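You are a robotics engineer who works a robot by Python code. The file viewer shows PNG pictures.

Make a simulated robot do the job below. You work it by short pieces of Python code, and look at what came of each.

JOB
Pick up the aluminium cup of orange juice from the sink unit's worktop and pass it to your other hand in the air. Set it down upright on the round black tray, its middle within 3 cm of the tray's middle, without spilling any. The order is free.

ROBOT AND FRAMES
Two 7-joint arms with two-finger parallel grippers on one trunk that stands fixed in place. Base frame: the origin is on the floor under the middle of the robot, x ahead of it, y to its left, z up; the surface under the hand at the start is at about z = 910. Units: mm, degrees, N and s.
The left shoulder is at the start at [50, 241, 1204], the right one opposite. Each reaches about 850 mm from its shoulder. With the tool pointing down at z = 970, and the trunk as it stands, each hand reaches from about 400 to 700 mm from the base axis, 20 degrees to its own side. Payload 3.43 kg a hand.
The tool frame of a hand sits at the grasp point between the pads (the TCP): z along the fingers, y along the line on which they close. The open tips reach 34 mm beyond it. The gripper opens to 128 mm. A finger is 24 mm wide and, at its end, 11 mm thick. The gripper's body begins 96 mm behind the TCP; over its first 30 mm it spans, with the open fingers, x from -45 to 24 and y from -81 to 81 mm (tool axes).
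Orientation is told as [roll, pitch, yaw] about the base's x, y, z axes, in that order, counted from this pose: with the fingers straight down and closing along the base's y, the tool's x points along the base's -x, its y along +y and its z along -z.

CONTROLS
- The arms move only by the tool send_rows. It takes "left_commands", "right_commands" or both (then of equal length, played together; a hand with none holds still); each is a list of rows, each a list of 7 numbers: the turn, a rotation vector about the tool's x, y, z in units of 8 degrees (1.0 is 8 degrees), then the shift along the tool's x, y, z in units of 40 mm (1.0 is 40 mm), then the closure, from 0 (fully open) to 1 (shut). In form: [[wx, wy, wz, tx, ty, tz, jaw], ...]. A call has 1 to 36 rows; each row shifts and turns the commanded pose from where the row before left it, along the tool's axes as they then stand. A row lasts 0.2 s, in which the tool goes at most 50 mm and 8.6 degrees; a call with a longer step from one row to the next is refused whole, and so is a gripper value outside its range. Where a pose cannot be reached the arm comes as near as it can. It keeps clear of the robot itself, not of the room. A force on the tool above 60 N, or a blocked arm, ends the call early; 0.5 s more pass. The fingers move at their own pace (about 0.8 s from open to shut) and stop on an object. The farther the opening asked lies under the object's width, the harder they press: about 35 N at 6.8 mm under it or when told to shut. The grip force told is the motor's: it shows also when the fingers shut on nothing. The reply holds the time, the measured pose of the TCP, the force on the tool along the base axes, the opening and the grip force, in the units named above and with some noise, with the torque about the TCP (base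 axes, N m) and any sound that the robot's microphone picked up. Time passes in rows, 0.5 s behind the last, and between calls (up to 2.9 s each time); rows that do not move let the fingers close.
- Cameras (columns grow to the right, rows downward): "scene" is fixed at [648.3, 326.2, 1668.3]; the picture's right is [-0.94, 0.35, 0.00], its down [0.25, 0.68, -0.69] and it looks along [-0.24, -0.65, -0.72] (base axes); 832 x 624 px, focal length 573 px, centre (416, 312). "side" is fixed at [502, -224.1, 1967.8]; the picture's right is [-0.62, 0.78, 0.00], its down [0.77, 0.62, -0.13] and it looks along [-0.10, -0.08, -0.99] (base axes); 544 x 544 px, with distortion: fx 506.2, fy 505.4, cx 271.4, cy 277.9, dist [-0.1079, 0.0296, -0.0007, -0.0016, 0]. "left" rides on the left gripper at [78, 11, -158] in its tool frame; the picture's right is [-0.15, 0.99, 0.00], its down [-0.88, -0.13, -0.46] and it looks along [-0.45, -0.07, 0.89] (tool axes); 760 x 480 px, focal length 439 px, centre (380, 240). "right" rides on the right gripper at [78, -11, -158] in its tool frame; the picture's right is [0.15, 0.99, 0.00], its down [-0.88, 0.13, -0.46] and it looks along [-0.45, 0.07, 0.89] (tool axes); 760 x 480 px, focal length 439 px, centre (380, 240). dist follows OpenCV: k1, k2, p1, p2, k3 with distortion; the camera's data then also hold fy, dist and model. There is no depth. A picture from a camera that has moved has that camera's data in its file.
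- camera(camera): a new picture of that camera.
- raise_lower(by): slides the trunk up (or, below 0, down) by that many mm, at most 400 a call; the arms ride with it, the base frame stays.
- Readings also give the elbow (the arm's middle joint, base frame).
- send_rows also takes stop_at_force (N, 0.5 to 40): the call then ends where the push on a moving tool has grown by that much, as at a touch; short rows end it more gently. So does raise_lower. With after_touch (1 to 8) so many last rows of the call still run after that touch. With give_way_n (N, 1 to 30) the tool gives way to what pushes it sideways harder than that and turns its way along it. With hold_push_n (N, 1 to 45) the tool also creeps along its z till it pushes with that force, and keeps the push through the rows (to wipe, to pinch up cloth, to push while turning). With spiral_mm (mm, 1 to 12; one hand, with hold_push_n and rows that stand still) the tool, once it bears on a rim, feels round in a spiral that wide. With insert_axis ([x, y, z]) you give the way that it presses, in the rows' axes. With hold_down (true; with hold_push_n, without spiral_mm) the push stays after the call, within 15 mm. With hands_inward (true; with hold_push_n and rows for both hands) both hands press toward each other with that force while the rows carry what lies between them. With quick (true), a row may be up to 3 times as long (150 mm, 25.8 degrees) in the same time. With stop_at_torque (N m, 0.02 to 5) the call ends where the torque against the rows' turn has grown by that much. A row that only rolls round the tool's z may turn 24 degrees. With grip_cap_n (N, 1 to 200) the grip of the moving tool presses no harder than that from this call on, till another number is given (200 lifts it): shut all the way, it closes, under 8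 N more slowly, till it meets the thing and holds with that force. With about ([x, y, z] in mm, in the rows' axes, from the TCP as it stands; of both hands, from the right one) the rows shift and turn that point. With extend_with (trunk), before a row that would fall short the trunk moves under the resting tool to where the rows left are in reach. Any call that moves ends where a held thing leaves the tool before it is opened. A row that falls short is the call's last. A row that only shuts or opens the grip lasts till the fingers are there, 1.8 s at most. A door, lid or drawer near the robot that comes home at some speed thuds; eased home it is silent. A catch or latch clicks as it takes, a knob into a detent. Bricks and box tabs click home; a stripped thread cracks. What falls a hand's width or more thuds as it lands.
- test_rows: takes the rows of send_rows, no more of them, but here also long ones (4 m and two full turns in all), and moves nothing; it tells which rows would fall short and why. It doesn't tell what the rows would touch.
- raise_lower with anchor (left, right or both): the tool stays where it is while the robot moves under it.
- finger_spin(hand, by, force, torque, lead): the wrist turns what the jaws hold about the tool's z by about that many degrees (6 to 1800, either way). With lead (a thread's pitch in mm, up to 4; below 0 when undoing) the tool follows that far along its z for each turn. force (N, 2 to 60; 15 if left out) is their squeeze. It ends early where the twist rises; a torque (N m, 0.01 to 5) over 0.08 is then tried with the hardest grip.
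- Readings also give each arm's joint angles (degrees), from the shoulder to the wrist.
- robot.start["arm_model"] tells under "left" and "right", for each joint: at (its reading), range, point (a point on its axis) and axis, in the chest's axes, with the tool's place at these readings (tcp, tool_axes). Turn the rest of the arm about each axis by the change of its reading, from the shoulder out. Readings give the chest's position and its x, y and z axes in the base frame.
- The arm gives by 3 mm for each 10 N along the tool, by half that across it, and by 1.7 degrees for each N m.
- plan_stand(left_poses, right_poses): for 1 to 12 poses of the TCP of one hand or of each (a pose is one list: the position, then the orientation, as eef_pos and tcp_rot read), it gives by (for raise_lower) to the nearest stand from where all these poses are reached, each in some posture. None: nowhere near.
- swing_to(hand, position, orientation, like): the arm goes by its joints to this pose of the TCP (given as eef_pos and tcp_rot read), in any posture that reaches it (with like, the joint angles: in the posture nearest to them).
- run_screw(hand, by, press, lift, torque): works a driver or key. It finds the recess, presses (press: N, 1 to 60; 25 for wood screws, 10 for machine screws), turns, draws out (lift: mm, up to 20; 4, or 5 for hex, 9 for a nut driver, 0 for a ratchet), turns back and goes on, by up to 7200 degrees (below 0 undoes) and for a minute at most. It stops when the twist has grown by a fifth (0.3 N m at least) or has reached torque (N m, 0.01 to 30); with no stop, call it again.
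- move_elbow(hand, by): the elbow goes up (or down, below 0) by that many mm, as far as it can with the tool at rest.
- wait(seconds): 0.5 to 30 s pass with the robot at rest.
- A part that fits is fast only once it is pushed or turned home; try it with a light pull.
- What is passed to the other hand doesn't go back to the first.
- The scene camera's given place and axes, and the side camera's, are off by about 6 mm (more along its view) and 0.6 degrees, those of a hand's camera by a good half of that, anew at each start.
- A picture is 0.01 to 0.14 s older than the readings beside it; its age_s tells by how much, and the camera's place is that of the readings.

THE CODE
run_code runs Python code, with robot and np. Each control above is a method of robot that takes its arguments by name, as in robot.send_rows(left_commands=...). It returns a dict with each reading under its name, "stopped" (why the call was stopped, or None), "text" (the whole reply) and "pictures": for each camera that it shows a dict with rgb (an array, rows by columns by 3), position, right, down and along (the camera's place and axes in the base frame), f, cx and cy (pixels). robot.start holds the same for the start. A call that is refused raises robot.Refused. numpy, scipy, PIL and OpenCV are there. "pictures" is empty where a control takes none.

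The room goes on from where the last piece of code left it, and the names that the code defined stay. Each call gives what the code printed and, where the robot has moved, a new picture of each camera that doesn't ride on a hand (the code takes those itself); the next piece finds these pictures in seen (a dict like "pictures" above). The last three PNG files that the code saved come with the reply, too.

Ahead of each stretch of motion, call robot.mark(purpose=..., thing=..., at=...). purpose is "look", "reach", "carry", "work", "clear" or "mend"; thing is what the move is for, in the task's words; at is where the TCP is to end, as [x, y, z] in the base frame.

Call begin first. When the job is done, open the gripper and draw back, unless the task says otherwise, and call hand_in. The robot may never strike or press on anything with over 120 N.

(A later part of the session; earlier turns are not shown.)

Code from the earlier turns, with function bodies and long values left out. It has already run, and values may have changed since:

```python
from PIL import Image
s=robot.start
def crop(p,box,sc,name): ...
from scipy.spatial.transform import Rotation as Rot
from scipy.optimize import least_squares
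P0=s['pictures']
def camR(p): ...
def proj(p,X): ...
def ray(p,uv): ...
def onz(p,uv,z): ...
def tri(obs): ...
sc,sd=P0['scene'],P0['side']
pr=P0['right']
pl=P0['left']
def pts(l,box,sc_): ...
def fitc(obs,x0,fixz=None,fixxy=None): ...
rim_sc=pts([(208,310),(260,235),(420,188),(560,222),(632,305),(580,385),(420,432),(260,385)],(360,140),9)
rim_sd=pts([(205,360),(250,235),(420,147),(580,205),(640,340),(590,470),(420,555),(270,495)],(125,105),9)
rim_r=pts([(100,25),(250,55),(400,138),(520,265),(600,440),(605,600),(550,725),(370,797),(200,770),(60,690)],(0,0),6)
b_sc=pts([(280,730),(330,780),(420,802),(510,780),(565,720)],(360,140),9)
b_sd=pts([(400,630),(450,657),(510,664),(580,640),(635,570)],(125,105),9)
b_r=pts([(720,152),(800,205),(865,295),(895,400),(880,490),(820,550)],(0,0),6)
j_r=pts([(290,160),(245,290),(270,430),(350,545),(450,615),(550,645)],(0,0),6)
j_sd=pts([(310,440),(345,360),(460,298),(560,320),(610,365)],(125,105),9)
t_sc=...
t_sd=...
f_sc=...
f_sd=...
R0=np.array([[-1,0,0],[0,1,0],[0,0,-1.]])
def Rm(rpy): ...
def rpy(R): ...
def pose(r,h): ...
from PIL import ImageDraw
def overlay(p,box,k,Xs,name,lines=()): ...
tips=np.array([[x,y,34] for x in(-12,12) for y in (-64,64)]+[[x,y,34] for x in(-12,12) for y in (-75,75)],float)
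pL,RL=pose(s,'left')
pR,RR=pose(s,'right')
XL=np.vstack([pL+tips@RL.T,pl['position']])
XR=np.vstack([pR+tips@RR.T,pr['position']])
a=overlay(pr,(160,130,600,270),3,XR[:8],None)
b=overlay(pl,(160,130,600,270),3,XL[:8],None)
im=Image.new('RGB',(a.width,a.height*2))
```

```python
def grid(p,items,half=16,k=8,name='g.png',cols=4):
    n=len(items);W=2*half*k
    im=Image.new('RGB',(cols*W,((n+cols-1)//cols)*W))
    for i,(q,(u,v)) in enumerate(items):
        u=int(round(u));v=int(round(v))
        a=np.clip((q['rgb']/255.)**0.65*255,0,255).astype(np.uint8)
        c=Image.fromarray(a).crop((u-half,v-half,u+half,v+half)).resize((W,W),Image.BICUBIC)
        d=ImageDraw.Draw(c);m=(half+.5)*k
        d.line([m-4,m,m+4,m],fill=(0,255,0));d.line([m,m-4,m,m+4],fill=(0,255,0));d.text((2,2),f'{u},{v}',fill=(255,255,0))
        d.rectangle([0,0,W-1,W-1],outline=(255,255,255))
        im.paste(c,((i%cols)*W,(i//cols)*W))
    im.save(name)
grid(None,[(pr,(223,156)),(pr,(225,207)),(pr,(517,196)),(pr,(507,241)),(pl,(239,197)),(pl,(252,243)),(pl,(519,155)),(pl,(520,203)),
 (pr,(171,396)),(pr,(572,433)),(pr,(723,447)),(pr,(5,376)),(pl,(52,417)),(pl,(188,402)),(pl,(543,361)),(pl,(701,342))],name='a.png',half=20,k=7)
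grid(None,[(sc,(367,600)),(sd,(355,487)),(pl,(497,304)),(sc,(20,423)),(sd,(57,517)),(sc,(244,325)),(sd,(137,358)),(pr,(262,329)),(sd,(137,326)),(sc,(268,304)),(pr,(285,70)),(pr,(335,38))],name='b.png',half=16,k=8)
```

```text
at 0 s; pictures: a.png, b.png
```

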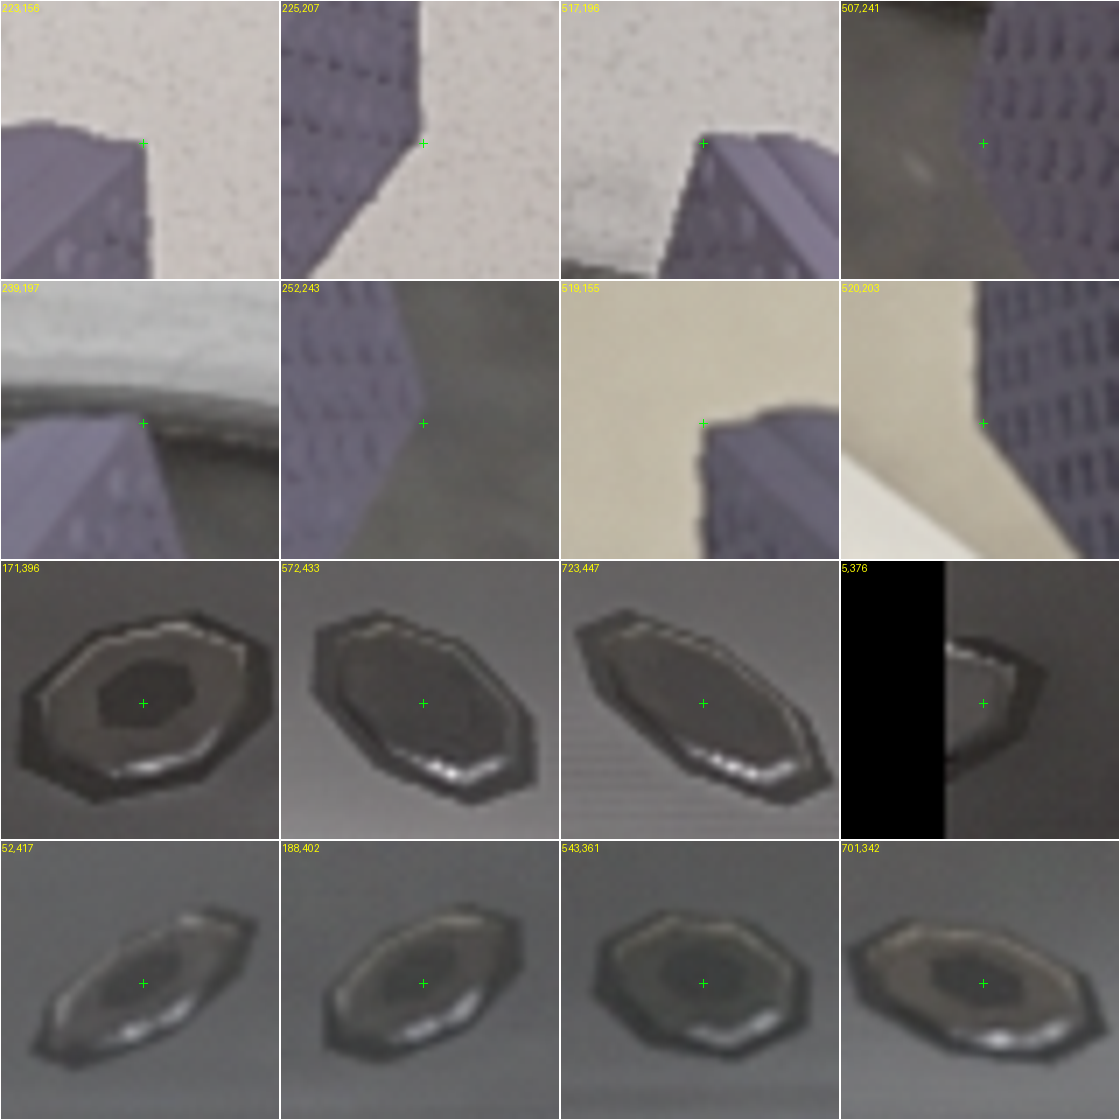

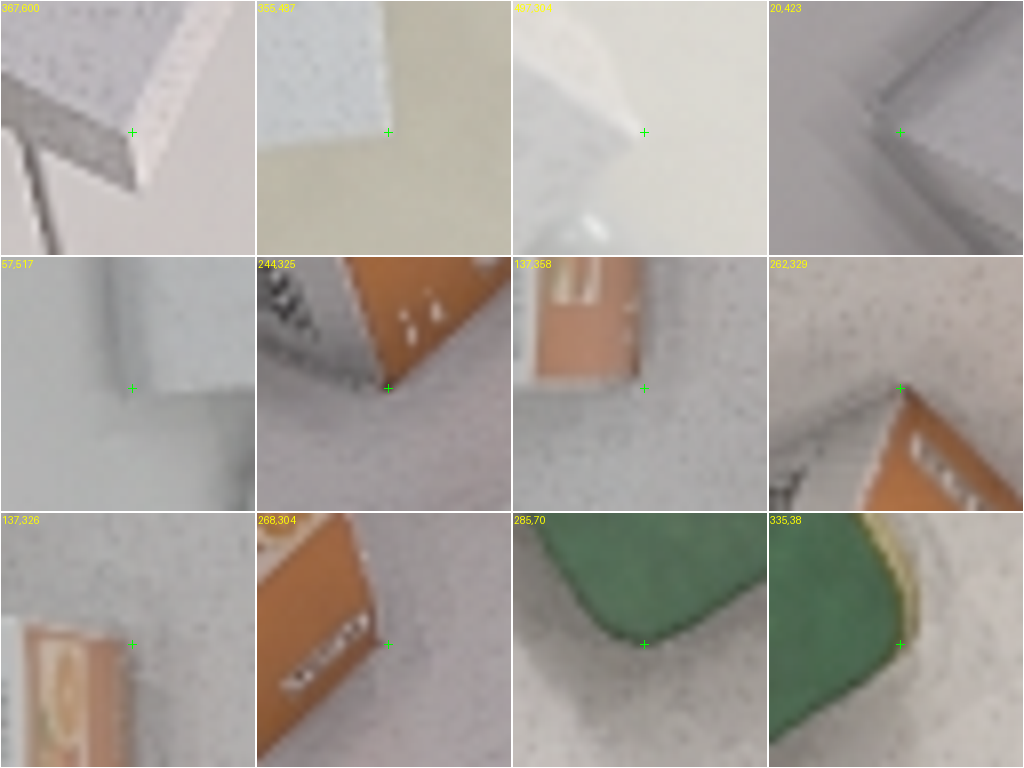

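```python
from scipy.ndimage import map_coordinates
def circ(c,r,n=90,a0=0,a1=360):
    a=np.radians(np.linspace(a0,a1,n)); return np.c_[c[0]+r*np.cos(a),c[1]+r*np.sin(a),np.full(n,c[2])]
def tray_edges(p,c,r,W=14):
    g=p['rgb'].astype(float).mean(2);out=[]
    uv=proj(p,circ(c,r,72,0,355));uv2=proj(p,circ(c,r+1,72,0,355))
    for a,b in zip(uv,uv2):
        n=(b-a)/np.linalg.norm(b-a);t=np.arange(-W,W+.1,.25);q=a+t[:,None]*n
        if q.min()<1 or q[:,0].max()>g.shape[1]-2 or q[:,1].max()>g.shape[0]-2: continue
        v=map_coordinates(g,[q[:,1],q[:,0]],order=1)
        if v[-8:].min()<105 or v[:8].max()>75: continue
        dv=np.convolve(np.gradient(v),np.ones(3)/3,'same');i=dv.argmax()
        out.append(tuple(q[i]))
    return out
cams={'scene':sc,'side':sd,'left':pl,'right':pr}
TE={k:tray_edges(p,[598,-207,937],173,W=7 if k in('scene','side') else 22) for k,p in cams.items()}
print({k:len(v) for k,v in TE.items()})
def adj(p,d):
    q=dict(p);R=camR(p);q['position']=p['position']+d[:3]@R
    R2=Rot.from_rotvec(np.radians(d[3:6])).as_matrix()@R
    q['right'],q['down'],q['along']=R2;return q
names=['scene','side','left','right']
PT={'c1':([622,89,911],{'scene':(366.5,601),'side':(355.5,487.5),'left':(496.5,304.5)}),
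 'c2':([1053,-346,911],{'scene':(18.5,423),'side':(58.5,518)}),
 'oj':([690,-410,913],{'scene':(244,325),'side':(136,357.5)}),
 'oj2':([640,-460,913],{'scene':(267,304),'side':(135.5,325.5),'right':(262.5,329)}),
 'capOJ':([690,-472,1146],{'scene':(211,204),'side':(81,340)}),
 'capG':([565,-546,1207],{'scene':(276,131),'side':(84,246)}),
 'plug':([397,-895,921],{'scene':(339,160),'side':(66,119)})}
tipR={(1,-1):(223.3,156),(-1,-1):(225,206),(1,1):(516.7,194.7),(-1,1):(503.7,239.5)}
tipL={(1,-1):(238.7,196),(-1,-1):(252.3,241),(1,1):(518.7,155.7),(-1,1):(519.3,203)}
scrR={-1:(171.3,396.3),1:(572.2,433.6),2:(723,447.6)}
scrL={-2:(52,417.5),-1:(188,402.3),1:(542.8,361.2),2:(700.6,342.4)}
def cres(p,L,c,z,r):
    out=[]
    for uv in L:
        X=onz(p,uv,z);d=np.linalg.norm(X-p['position']); out.append((np.hypot(X[0]-c[0],X[1]-c[1])-r)*p['f']/d)
    return np.array(out)
# outer tip corners in the fixed cameras (hand, x sign, y, pixel)
fx=[('left',-1,70,'scene',(420+410/3-.5,1236/3-.5)),('left',-1,-68,'scene',(420+238/3-.5,968/3-.5)),
    ('right',-1,70,'scene',(420+174/3-.5,548/3-.5)),('right',-1,-68,'scene',(420+64/3-.5,409/3-.5)),
    ('right',-1,66,'side',(210+295/3-.5,50+529/3-.5)),('left',-1,-66,'side',(210+520/3-.5,50+873/3-.5))]
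def ba(v,verbose=False):
    D=v[:24].reshape(4,6);C={k:adj(cams[k],D[i]) for i,k in enumerate(names)}
    tray=v[24:28];cup=v[28:32];zb,rb=v[32:34];tw,ty,tz=v[34:37];sx,sz,s1,s2=v[37:41];X=v[41:].reshape(-1,3)
    r={}
    r['prior']=np.r_[(D[:2]/[5,5,9,.5,.5,.5]).ravel(),(D[2:]/[3,3,6,.35,.35,.35]).ravel(),(tw-12)/1,(ty-64)/.5,(tz-34)/1,(sx-24)/2,(zb-910)/3]
    for k in names: r['tray'+k]=cres(C[k],TE[k],tray,tray[2],tray[3])/1.5
    for k,L in (('scene',rim_sc),('side',rim_sd),('right',rim_r)): r['rim'+k]=cres(C[k],L,cup,cup[2],cup[3])/.8
    for k,L in (('scene',b_sc),('side',b_sd),('right',b_r)): r['base'+k]=cres(C[k],L,cup,zb+2,rb)/1.
    for i,(n,(x0,o)) in enumerate(PT.items()):
        r[n]=np.concatenate([(proj(C[k],X[i])[0]-uv)/.8 for k,uv in o.items()]+([[(X[i][2]-zb)/1.5]] if n in('c1','c2','oj','oj2') else []))
    for k,(p_,R_),T,S in (('left',(pL,RL),tipL,scrL),('right',(pR,RR),tipR,scrR)):
        r['tip'+k]=np.concatenate([(proj(C[k],p_+R_@[a*tw,b*ty,tz])[0]-uv)/1. for (a,b),uv in T.items()])
        r['scr'+k]=np.concatenate([(proj(C[k],p_+R_@[sx,np.sign(j)*(s1 if abs(j)==1 else s2),sz])[0]-uv)/1.5 for j,uv in S.items()])
    r['fx']=np.concatenate([(proj(C[k],(pL+RL@[a*12,y,34]) if h=='left' else (pR+RR@[a*12,y,34]))[0]-uv)/1.5 for h,a,y,k,uv in fx])
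    if verbose:
        for k,x in r.items(): print(k,np.round(np.sqrt((x**2).mean()),2), x.round(1) if len(x)<13 else '')
    return np.concatenate(list(r.values()))
v0=np.r_[np.zeros(24),598,-207,937,173,318,-624,1027,47,910,32,12,64,34,24,-105,30,55,np.array([x for x,_ in PT.values()]).ravel()].astype(float)
o=least_squares(ba,v0,loss='soft_l1');v=o.x;ba(v,True)
print(v[:24].reshape(4,6).round(2));print('tray',v[24:28].round(1),'cup',v[28:32].round(1),v[32:34].round(1),v[34:41].round(1));print(v[41:].reshape(-1,3).round(0))
DD=dict(zip(names,v[:24].reshape(4,6)))
C={k:adj(cams[k],DD[k]) for k in names}
print('juice',fitc([(C['side'],j_sd),(C['right'],j_r)],[318,-624,960,30],fixxy=v[28:30]))
print('floor',fitc([(C['scene'],f_sc),(C['side'],f_sd)],[600,-150,915,160]))
```

```text
{'scene': 49, 'side': 63, 'left': 30, 'right': 30}
prior 0.78 
trayscene 0.16 
trayside 0.47 
trayleft 0.19 
trayright 4.23 
rimscene 0.62 [-0.1 -0.2  1.2 -0.1  0.1 -0.1  1.1 -0.6]
rimside 0.52 [-0.4 -0.4 -0.1  0.1  0.5  0.  -0.1 -1.2]
rimright 0.41 [-0.4 -0.3  0.5  0.6 -0.  -0.5  0.4 -0.5  0.3  0.3]
basescene 0.39 [ 0.7  0.1  0.2 -0.4  0.1]
baseside 0.55 [ 0.8  0.2 -0.3 -0.5 -0.7]
baseright 0.34 [ 0.1 -0.1 -0.6 -0.3  0.3  0.4]
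c1 0.34 [ 0.1 -0.3 -0.3 -0.3  0.5  0.3 -0.5]
c2 0.24 [-0.1 -0.3  0.3  0.2 -0.2]
oj 0.57 [-0.5  0.6  0.2 -1.   0.3]
oj2 0.35 [-0.2 -0.7  0.4  0.3  0.  -0.1 -0.3]
capOJ 0.17 [-0.2 -0.   0.2 -0.2]
capG 0.03 [-0.  0.  0. -0.]
plug 0.23 [-0.3  0.   0.2 -0.2]
tipleft 0.3 [-0.2  0.5  0.  -0.4  0.2 -0.1 -0.   0.5]
scrleft 0.21 [-0.   0.4  0.1 -0.1  0.1 -0.3 -0.3  0. ]
tipright 0.51 [ 0.4  0.4  0.1  0.2  0.5 -1.2  0.  -0.2]
scrright 0.37 [-0.3  0.5 -0.3 -0.2  0.3 -0.4]
fx 0.81 [-1.  -0.1 -0.3  0.3  0.1  0.4  0.2  0.2  0.1 -0.   1.9  1.7]
[[ 2.87 -0.51  2.75 -0.03  0.05  0.14]
 [-1.3   1.49  3.19 -0.26  0.13 -0.15]
 [-3.1   3.93  4.26 -0.5  -0.2  -0.3 ]
 [ 4.74 -0.7  11.22  0.1  -0.07 -0.66]]
tray [ 597.  -212.   932.   174.2] cup [ 315.7 -629.8 1024.3   47.9] [908.8  33.7] [  11.5   64.    34.    23.8 -104.3   28.2   51.5]
[[ 621.   84.  908.]
 [1053. -349.  908.]
 [ 695. -435.  909.]
 [ 646. -478.  908.]
 [ 690. -477. 1143.]
 [ 564. -551. 1205.]
 [ 395. -904.  916.]]
juice (array([  318. , -8944.8,   963.9,    38.2]), array([-0.6, -0.3,  0.2,  0. ,  0.3,  0.1, -0.8,  0.2,  0.5,  0.2, -0. ]))
floor (array([ 595.8, -211.5,  914.8,  156.7]), array([ 1.4,  0. , -3.2, -2.1,  0.2, -1.7,  0.1,  3.2, -0.4,  1.1, -0.5,
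        1.4,  1.9, -0.1,  1.4,  0.7,  0. ,  0. , -1.7, -0.9, -1.4, -0.8,
        1.2]))
at 0 s; pictures: none, as the robot has not moved
```

```python
from scipy.spatial.transform import Slerp
from scipy.interpolate import CubicSpline
CUP=np.array([315.7,-629.8]);ZT=909.;RIM=1024.3;TRAY=np.array([596.5,-212.]);ZF=914.
def rows_from(p0,R0_,poses,jaw):
    out=[];p,R=np.array(p0,float),R0_
    jaw=np.broadcast_to(jaw,(len(poses),))
    for (q,Q),j in zip(poses,jaw):
        w=np.degrees(Rot.from_matrix(R.T@Q).as_rotvec())/8;t=R.T@(q-p)/40
        out.append([*map(float,w),*map(float,t),float(j)]);p,R=np.array(q,float),Q
    return out
def ease(n,ramp=.35):
    t=(np.arange(n*20)+.5)/(n*20);vv=np.minimum(1,np.minimum(t,1-t)/ramp);vv=np.sin(vv*np.pi/2)**2
    c=np.cumsum(vv);return (c/c[-1])[19::20]
def bez(P,u):
    P=[np.array(x,float) for x in P]
    while len(P)>1:P=[a*(1-u)+b*u for a,b in zip(P[:-1],P[1:])]
    return P[0]
def path(P,Ra,Rb,n,ramp=.35,rot=(0,1)):
    us=np.linspace(0,1,400);X=np.array([bez(P,u) for u in us]);L=np.r_[0,np.cumsum(np.linalg.norm(np.diff(X,axis=0),axis=1))]+us*1e-6
    sl=Slerp([0,1],Rot.from_matrix([Ra,Rb]));e=ease(n,ramp)
    return [(bez(P,np.interp(x*L[-1],L,us)),sl(np.clip((x-rot[0])/(rot[1]-rot[0]),0,1)).as_matrix()) for x in e]
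def mx(rows):
    a=np.array(rows);return (np.linalg.norm(a[:,:3],axis=1).max()*8).round(1),(np.linalg.norm(a[:,3:6],axis=1).max()*40).round(1),len(rows)
YAW=-45
RRg=Rm([0,0,YAW]);RLg=Rm([0,-60,YAW])
H=np.array([500,-230,1005.])  # cup's base at the pass
zB=50
pre=H+[0,0,zB]-130*RLg[:,2]
pr_list=[(np.r_[CUP,1105],RRg),(np.r_[CUP,RIM+4],RRg),(np.r_[CUP,1110],RRg),(H+[0,0,119.3],RRg),(H+[0,0,200],RRg)]
pl_list=[(pre,RLg),(H+[0,0,zB],RLg),(np.r_[TRAY,ZF+zB+30],RLg),(np.r_[TRAY,ZF+zB],RLg),(np.r_[TRAY,ZF+zB]-130*RLg[:,2],RLg)]
print(RLg.round(2),pre)
t=robot.test_rows(right_commands=rows_from(pR,RR,pr_list,0));print(t['text'])
t=robot.test_rows(left_commands=rows_from(pL,RL,pl_list,0));print(t['text'])
a=path([pL,pre],RL,RLg,16)
print(mx(rows_from(pL,RL,a,0)))
t=robot.test_rows(left_commands=rows_from(pL,RL,a+pl_list[1:],0));print(t)
```

```text
[[-0.35  0.71  0.61]
 [ 0.35  0.71 -0.61]
 [-0.87  0.   -0.5 ]] [ 420.39158336 -150.39158336 1120.        ]
every row is in reach
every row is in reach
(np.float64(7.1), np.float64(14.7), 16)
{'stopped': None, 'text': 'every row is in reach', 'every row is in reach': '', 'pictures': {}}
at 0 s; pictures: scene, side
```

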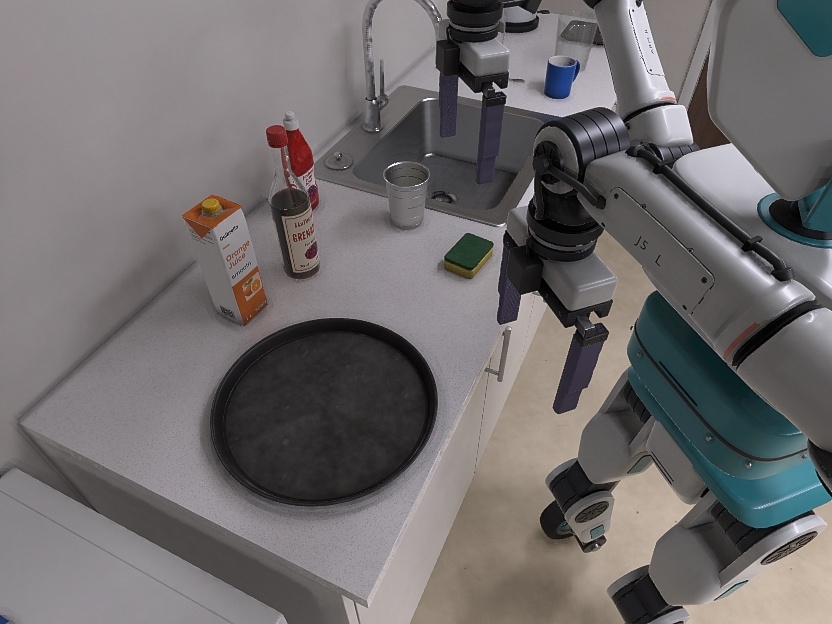

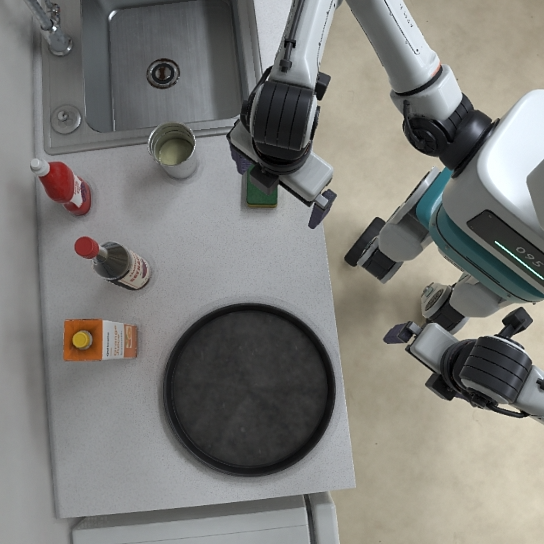

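```python
def show(r):
    for k,x in r.items():
        if k not in('text','pictures','chest axes'): print(k,x)
hov=np.r_[CUP,1095.]
a=path([pR,np.r_[CUP,1200],hov],RR,RRg,13,rot=(0,.9))
rows=rows_from(pR,RR,a,0);print(mx(rows))
robot.mark(purpose='reach',thing='aluminium cup of orange juice',at=[*map(float,CUP),RIM+4])
r=robot.send_rows(right_commands=rows);show(r)
c1=robot.camera(camera='right');p1=adj(c1['pictures']['right'],DD['right'])
overlay(p1,(0,0,760,480),2,circ([*CUP,RIM],47.9,36),'a.png')
```

```text
(np.float64(5.9), np.float64(38.8), 13)
stopped None
time 3.0
left_eef_pos [372.8, -21.3, 1185.8]
left_tcp_rot [0.0, 0.0, -0.1]
left_force [0.1, -0.2, -0.7]
left_torque [-0.02, 0.01, 0.02]
left_width 127.9
left_grip_force 0.0
left_joint angles [122.1, 9.0, -87.5, 87.5, 121.6, -98.2, 81.5]
left_elbow [314.9, 270.1, 1368.9]
right_eef_pos [316.7, -631.9, 1096.2]
right_tcp_rot [0.0, 0.0, -45.0]
right_force [0.0, 0.7, 0.5]
right_torque [0.02, -0.01, 0.0]
right_width 127.9
right_grip_force 0.1
right_joint angles [17.9, 112.6, -21.0, 81.1, 111.4, -91.6, 28.8]
right_elbow [33.0, -530.7, 1316.4]
right joints allow a turn about the tool's z of [170.0, -200.0]
trunk travel left (down, up) [-375.0, 26.0]
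chest position [0.9, 1.5, 1203.1]
at 3 s; pictures: scene, side, a.png
```

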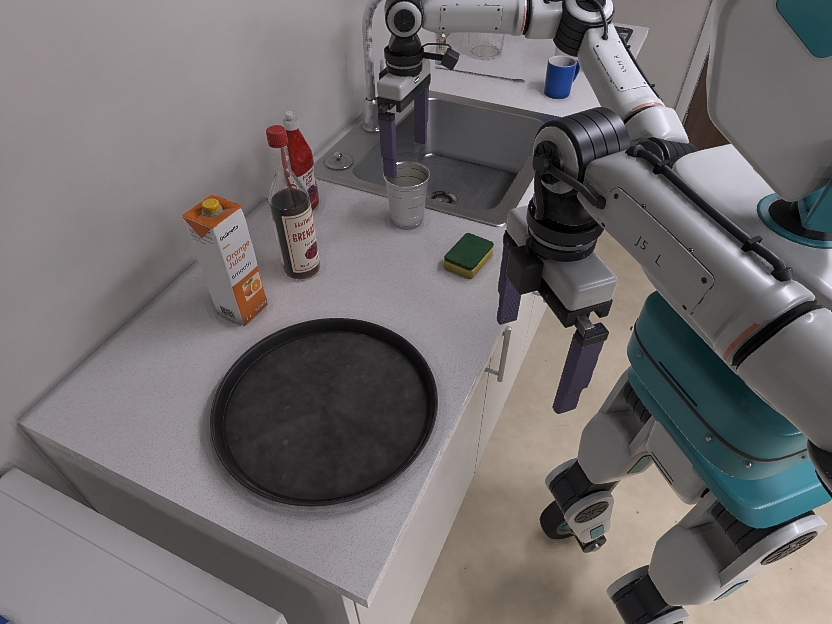

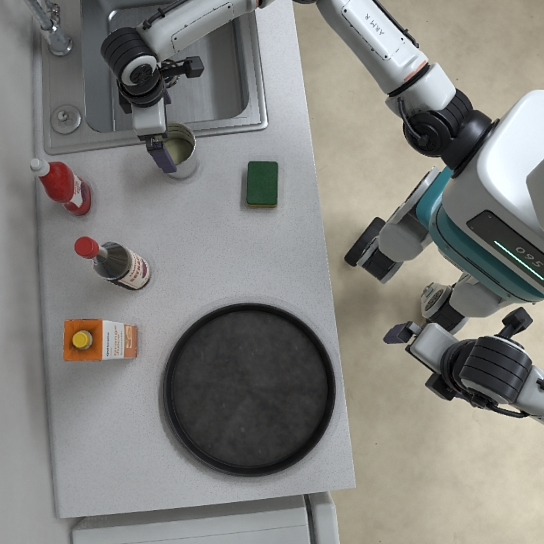

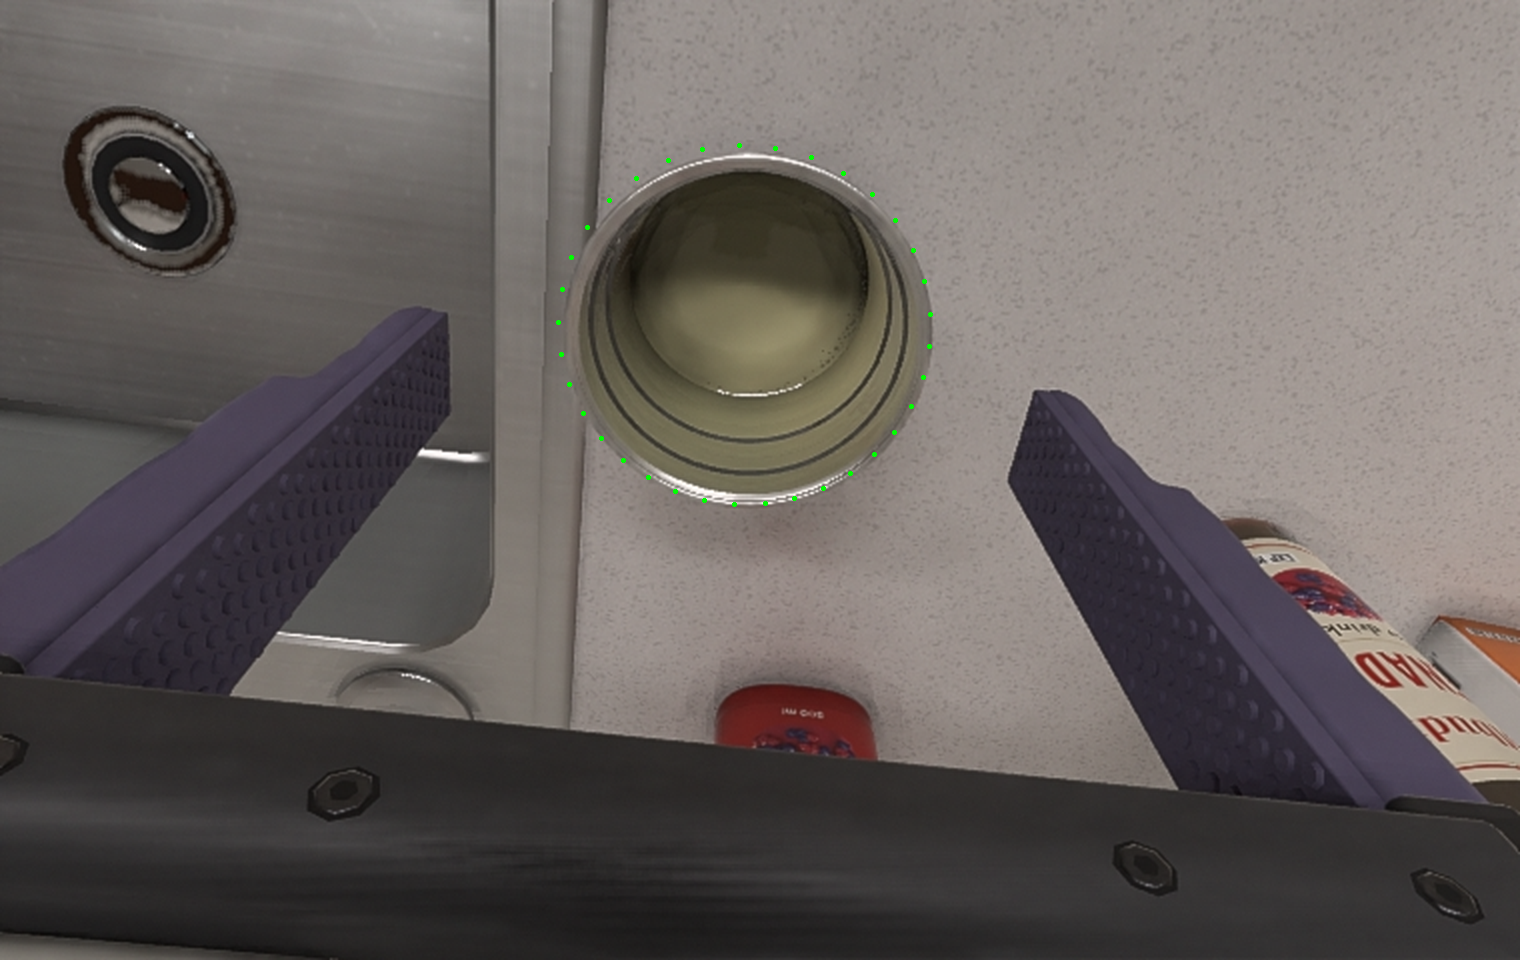

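```python
rim1=pts([(750,153),(640,186),(582,255),(566,330),(590,415),(660,482),(750,506),(840,483),(910,412),(933,325),(915,250),(855,183)],(0,0),2)
print(fitc([(p1,rim1),(C['right'],rim_r),(C['scene'],rim_sc),(C['side'],rim_sd)],[316,-630,1024,47]))
print(fitc([(p1,rim1),(C['right'],rim_r)],[316,-630,1024,47]))
print(fitc([(p1,rim1)],[316,-630,1024,47],fixz=1024))
j1=pts([(633,290),(660,358),(745,396),(830,365),(868,285),(850,215),(650,220)],(0,0),2)
print(fitc([(p1,j1),(C['right'],j_r)],[316,-630,964,38]))
show(c1)
crop(p1,(270,60,480,270),5,'a.png')
```

```text
(array([ 315.9, -628.9, 1025.2,   47.6]), array([-1.6, -1.3, -1.1, -0.8, -0.4, -0. ,  0.7,  0.6, -0.1, -0.1, -0.2,
       -0.7,  0.3,  0.3,  0.8,  0.7, -0. , -0.6,  0. , -0.6,  0.2,  0.4,
        0.1, -0.3,  2. , -0.2,  0.3,  0.2,  2.4, -0.3, -0.1,  0.1,  0.4,
        0.4,  0.8, -0.2, -0.3, -1.7]))
(array([ 316.4, -629.3, 1024.4,   47.5]), array([-1. , -0.8, -0.7, -0.5, -0.3, -0.1,  0.6,  0.5, -0. ,  0.1,  0.1,
       -0.2,  0.8,  0.8,  1.1,  0.8, -0. , -0.8, -0.2, -0.8,  0.1,  0.4]))
(array([  317.1,  -629.4, -5196. ,    47.4]), array([-0.3,  0. ,  0.1,  0. , -0. , -0.1,  0.2,  0.1, -0.4,  0. ,  0.3,
        0.2]))
(array([ 316.5, -629.4,  965.5,   37.6]), array([-0.3,  1. ,  0.4,  0.3,  0.2,  0.2, -0.9,  1. , -0.5, -0.1, -0.1,
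       -0.5, -0.6]))
stopped None
taken
at 3 s; pictures: a.png
```

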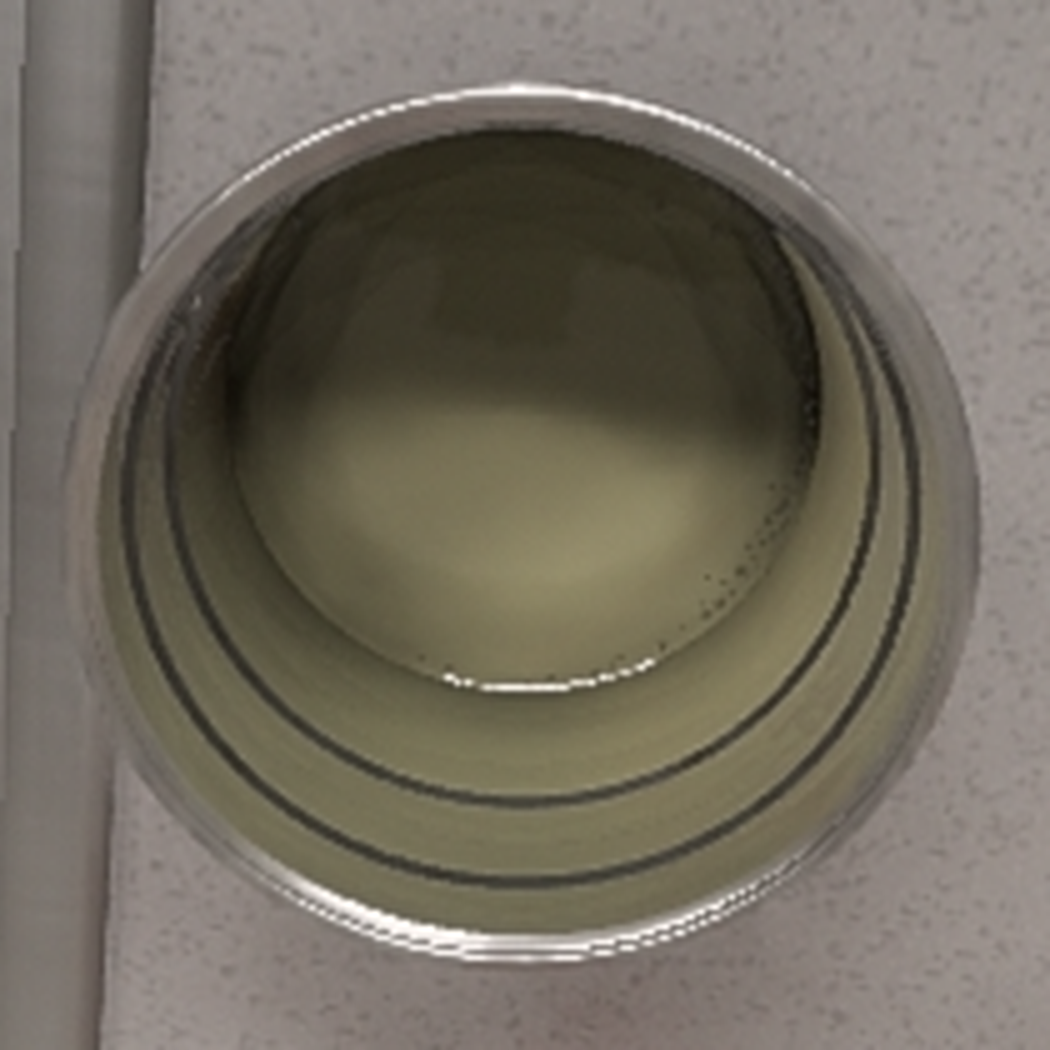

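```python
CUP=np.array([316.8,-629.4]);G=np.r_[CUP,RIM+3]
p,R=pose(r,'right')
rows=rows_from(p,R,path([p,np.r_[CUP,1070],G],R,RRg,6,ramp=.45),0)
r=robot.send_rows(right_commands=rows);show(r)
p,R=pose(r,'right');e=G-p;print('err',e.round(1),(R.T@e).round(1))
if r['stopped'] is None and np.linalg.norm(e)<4:
    fix=rows_from(p,R,[(G,RRg)],1) if abs((R.T@e)[1])>1.2 else [[0,0,0,0,0,0,1]]
    r=robot.send_rows(right_commands=fix+[[0,0,0,0,0,0,1]],grip_cap_n=12);show(r)
c2=robot.camera(camera='right');p2=adj(c2['pictures']['right'],DD['right'])
overlay(p2,(0,0,760,480),2,circ([*CUP,RIM],47.5,36),'a.png')
```

```text
stopped None
time 4.4
left_eef_pos [372.8, -21.4, 1185.7]
left_tcp_rot [0.0, 0.0, -0.1]
left_force [-0.3, 0.1, -0.5]
left_torque [-0.03, -0.01, -0.02]
left_width 127.9
left_grip_force 0.1
left_joint angles [122.1, 9.0, -87.5, 87.5, 121.6, -98.2, 81.5]
left_elbow [314.9, 270.1, 1368.9]
right_eef_pos [315.0, -627.1, 1025.1]
right_tcp_rot [0.0, 0.0, -45.0]
right_force [0.3, -0.5, -0.2]
right_torque [0.02, 0.0, 0.01]
right_width 127.9
right_grip_force 0.0
right_joint angles [22.0, 109.5, -32.8, 86.3, 108.8, -82.1, 30.8]
right_elbow [30.5, -539.1, 1294.5]
right joints allow a turn about the tool's z of [170.0, -200.0]
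trunk travel left (down, up) [-375.0, 26.0]
chest position [0.9, 1.3, 1203.1]
err [ 1.8 -2.3  2.2] [-2.9 -0.4 -2.2]
stopped None
time 8.1
left_eef_pos [372.8, -21.3, 1185.7]
left_tcp_rot [0.0, 0.0, -0.1]
left_force [0.6, -0.7, -0.3]
left_mean force [0.0, 0.0, -0.09]
left_torque [-0.01, 0.04, 0.02]
left_width 127.9
left_grip_force 0.0
left_joint angles [122.1, 9.0, -87.5, 87.5, 121.6, -98.2, 81.5]
left_elbow [314.9, 270.1, 1368.9]
right_eef_pos [314.9, -627.2, 1025.4]
right_tcp_rot [0.0, 0.0, -45.0]
right_force [0.1, -0.5, -0.5]
right_mean force [-0.02, -0.15, 0.02]
right_torque [-0.03, 0.02, -0.01]
right_width 90.9
right_grip_force 8.6
right_joint angles [22.0, 109.6, -32.8, 86.3, 108.8, -82.1, 30.8]
right_elbow [30.5, -539.1, 1294.5]
right joints allow a turn about the tool's z of [170.0, -200.0]
trunk travel left (down, up) [-375.0, 26.0]
chest position [0.9, 1.4, 1203.1]
at 8 s; pictures: scene, side, a.png
```

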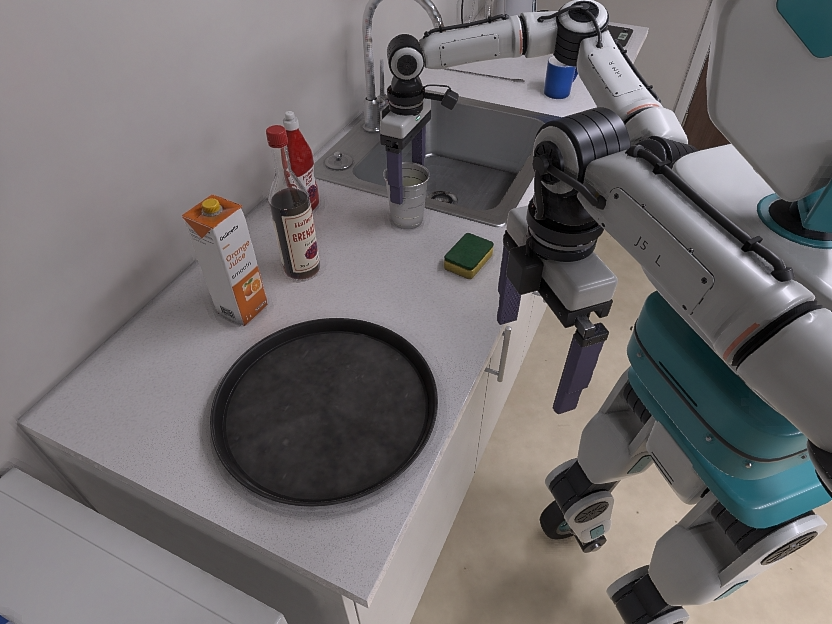

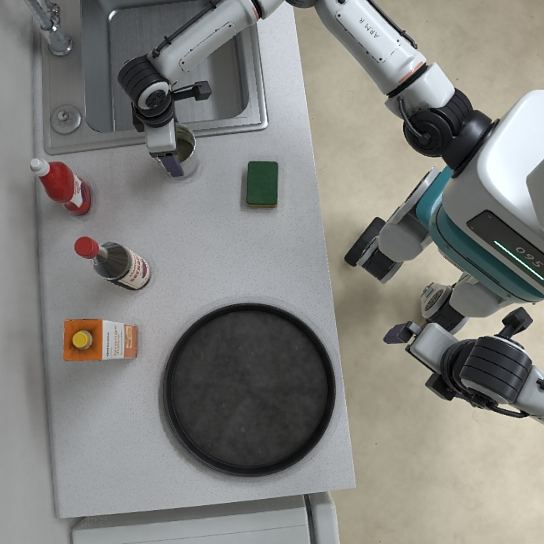

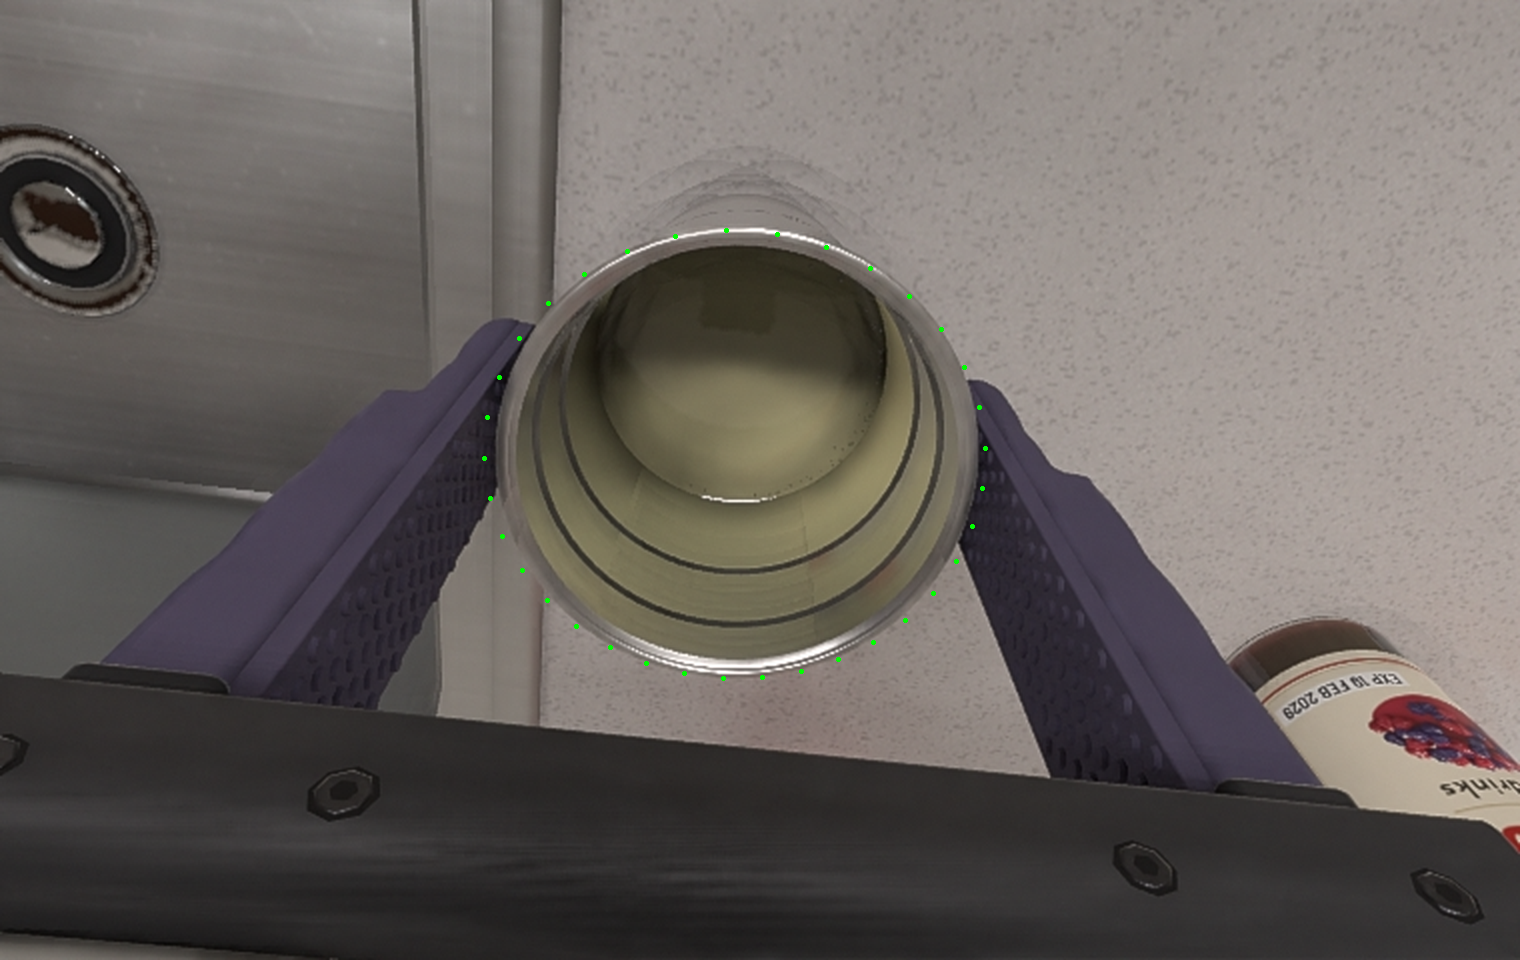

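```python
crop(p2,(235,95,505,350),4,'a.png')
crop(seen['scene'],(365,130,455,240),9,'b.png')
rim2=pts([(740,227),(600,265),(525,345),(497,450),(520,555),(600,637),(735,675),(870,640),(955,550),(978,450),(950,345),(880,272)],(0,0),2)
p,R=pose(r,'right')
print(np.array([R.T@(onz(p2,uv,RIM)-p) for uv in rim2]).round(1))
print(r['text'])
```

```text
[[ 44.9  -5.5   1.1]
 [ 35.5 -28.2   1.1]
 [ 19.5 -40.6   1.1]
 [ -1.8 -45.5   1.1]
 [-24.5 -40.9   1.1]
 [-42.7 -24.    1.1]
 [-49.    5.3   1.1]
 [-35.9  32.4   1.1]
 [-11.8  44.9   1.1]
 [ 10.3  44.    1.1]
 [ 29.7  34.    1.1]
 [ 40.7  19.1   1.1]]
time: 8.1
left_eef_pos: [372.8, -21.3, 1185.7]
left_tcp_rot: [0.0, 0.0, -0.1]
left_force: [0.6, -0.7, -0.3]
left_mean force: [0.0, 0.0, -0.09]
left_torque: [-0.01, 0.04, 0.02]
left_width: 127.9
left_grip_force: 0.0
left_joint angles: [122.1, 9.0, -87.5, 87.5, 121.6, -98.2, 81.5]
left_elbow: [314.9, 270.1, 1368.9]
right_eef_pos: [314.9, -627.2, 1025.4]
right_tcp_rot: [0.0, 0.0, -45.0]
right_force: [0.1, -0.5, -0.5]
right_mean force: [-0.02, -0.15, 0.02]
right_torque: [-0.03, 0.02, -0.01]
right_width: 90.9
right_grip_force: 8.6
right_joint angles: [22.0, 109.6, -32.8, 86.3, 108.8, -82.1, 30.8]
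right_elbow: [30.5, -539.1, 1294.5]
right joints allow a turn about the tool's z of: [170.0, -200.0]
trunk travel left (down, up): [-375.0, 26.0]
chest position: [0.9, 1.4, 1203.1]
chest axes: [[1.0, 0.0, 0.0], [0.0, 1.0, 0.0], [0.0, 0.0, 1.0]]
at 8 s; pictures: a.png, b.png
```

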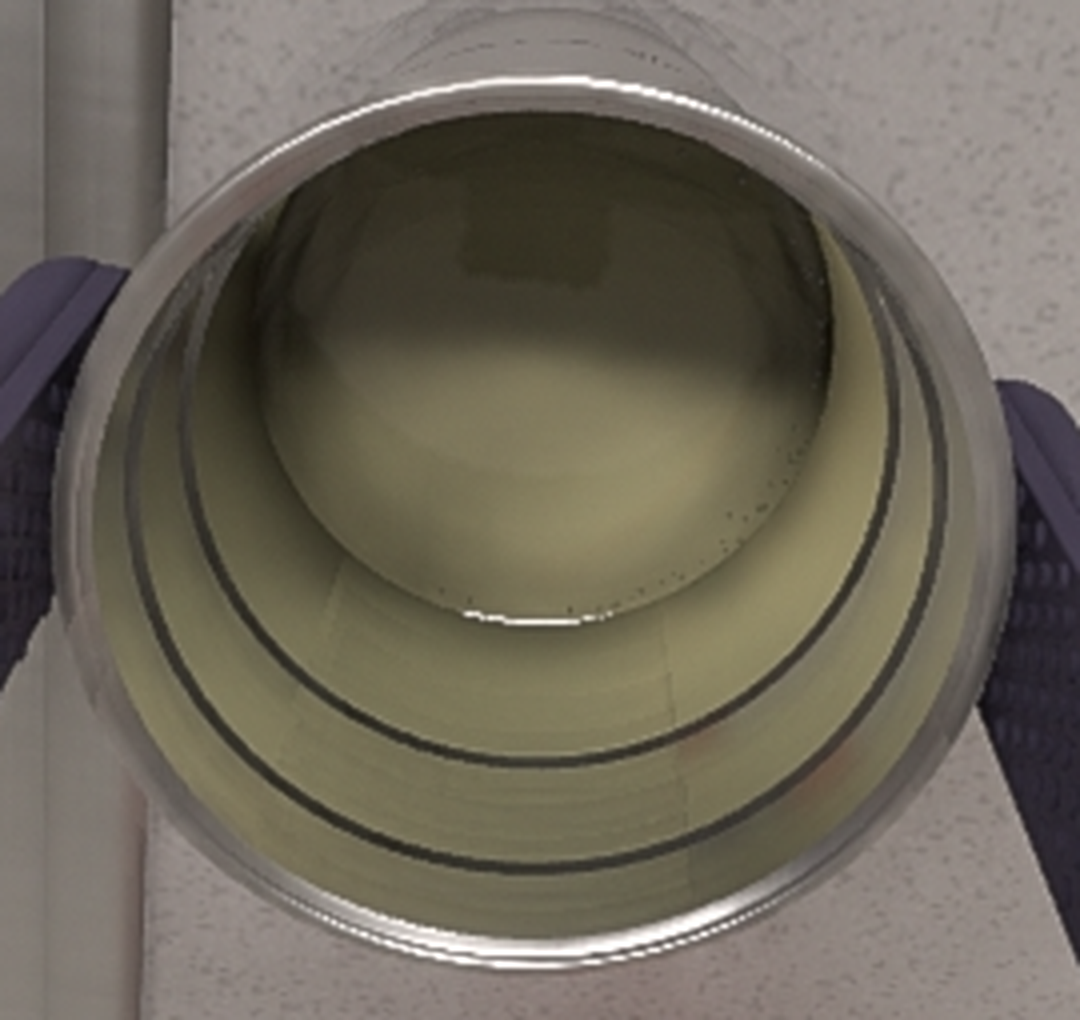

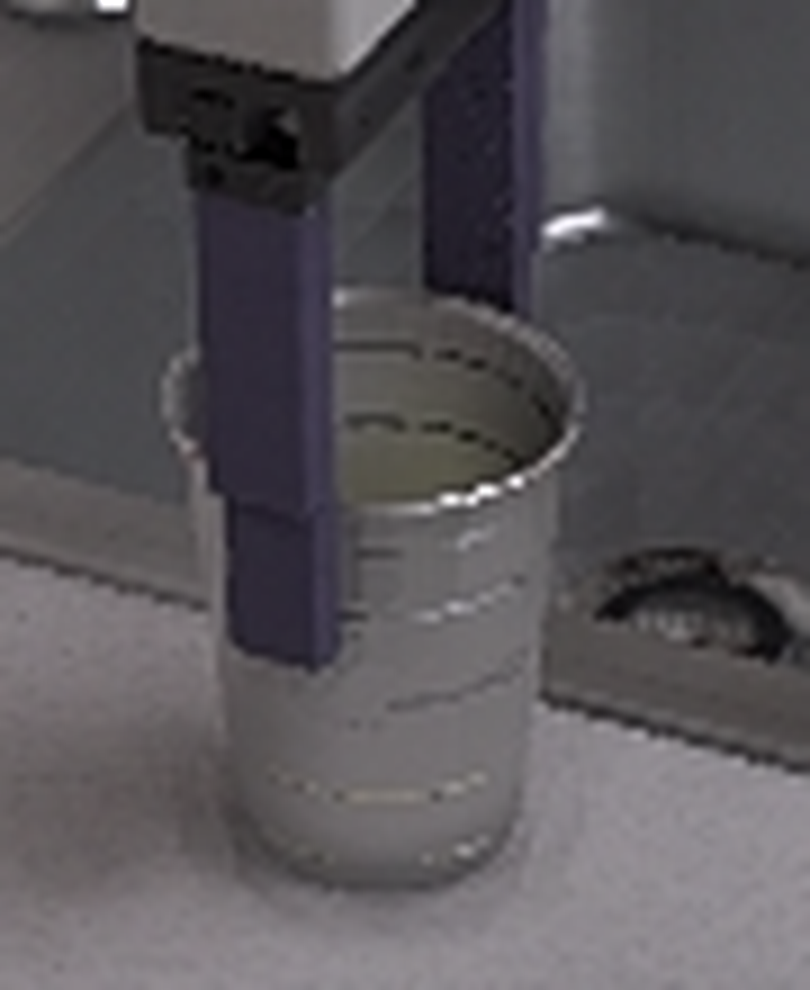

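```python
cmdR=(np.array([315.8,-627.3,1026.1]),RRg);cmdL=(pL.copy(),RL.copy())
HR=np.array([500,-230,1121.])
robot.mark(purpose='carry',thing='aluminium cup of orange juice',at=HR.tolist())
up=cmdR[0]+[0,0,45]
a=path([cmdR[0],up],RRg,RRg,6,ramp=.5)
r=robot.send_rows(right_commands=rows_from(*cmdR,a,1),grip_cap_n=9);cmdR=a[-1];show(r)
c3=robot.camera(camera='right');p3=adj(c3['pictures']['right'],DD['right'])
p,R=pose(r,'right')
overlay(p3,(130,40,610,400),3,[onz(p2,uv,RIM)+p-np.array([314.9,-627.2,1025.4]) for uv in rim2],'a.png')
```

```text
stopped stopped in row 6 (right hand): the held thing left the tool; the commanded pose is now the measured one
time 10.7
left_eef_pos [372.8, -21.3, 1185.8]
left_tcp_rot [0.0, 0.0, -0.1]
left_force [-0.4, 0.0, 0.2]
left_torque [0.02, -0.04, 0.0]
left_width 127.9
left_grip_force 0.0
left_joint angles [122.0, 9.0, -87.5, 87.6, 121.5, -98.1, 81.5]
left_elbow [314.9, 270.1, 1368.9]
right_eef_pos [316.2, -627.0, 1072.3]
right_tcp_rot [0.0, 0.0, -44.9]
right_force [-0.3, 0.2, 0.7]
right_torque [0.02, -0.05, 0.03]
right_width 73.1
right_grip_force 0.1
right_joint angles [20.2, 111.7, -25.5, 84.0, 110.5, -88.4, 30.1]
right_elbow [30.2, -530.5, 1307.3]
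right joints allow a turn about the tool's z of [170.0, -200.0]
trunk travel left (down, up) [-375.0, 26.0]
chest position [-0.3, -0.5, 1202.8]
stopped in row 6 (right hand) the held thing left the tool; the commanded pose is now the measured one
at 12 s; pictures: scene, side, a.png
```

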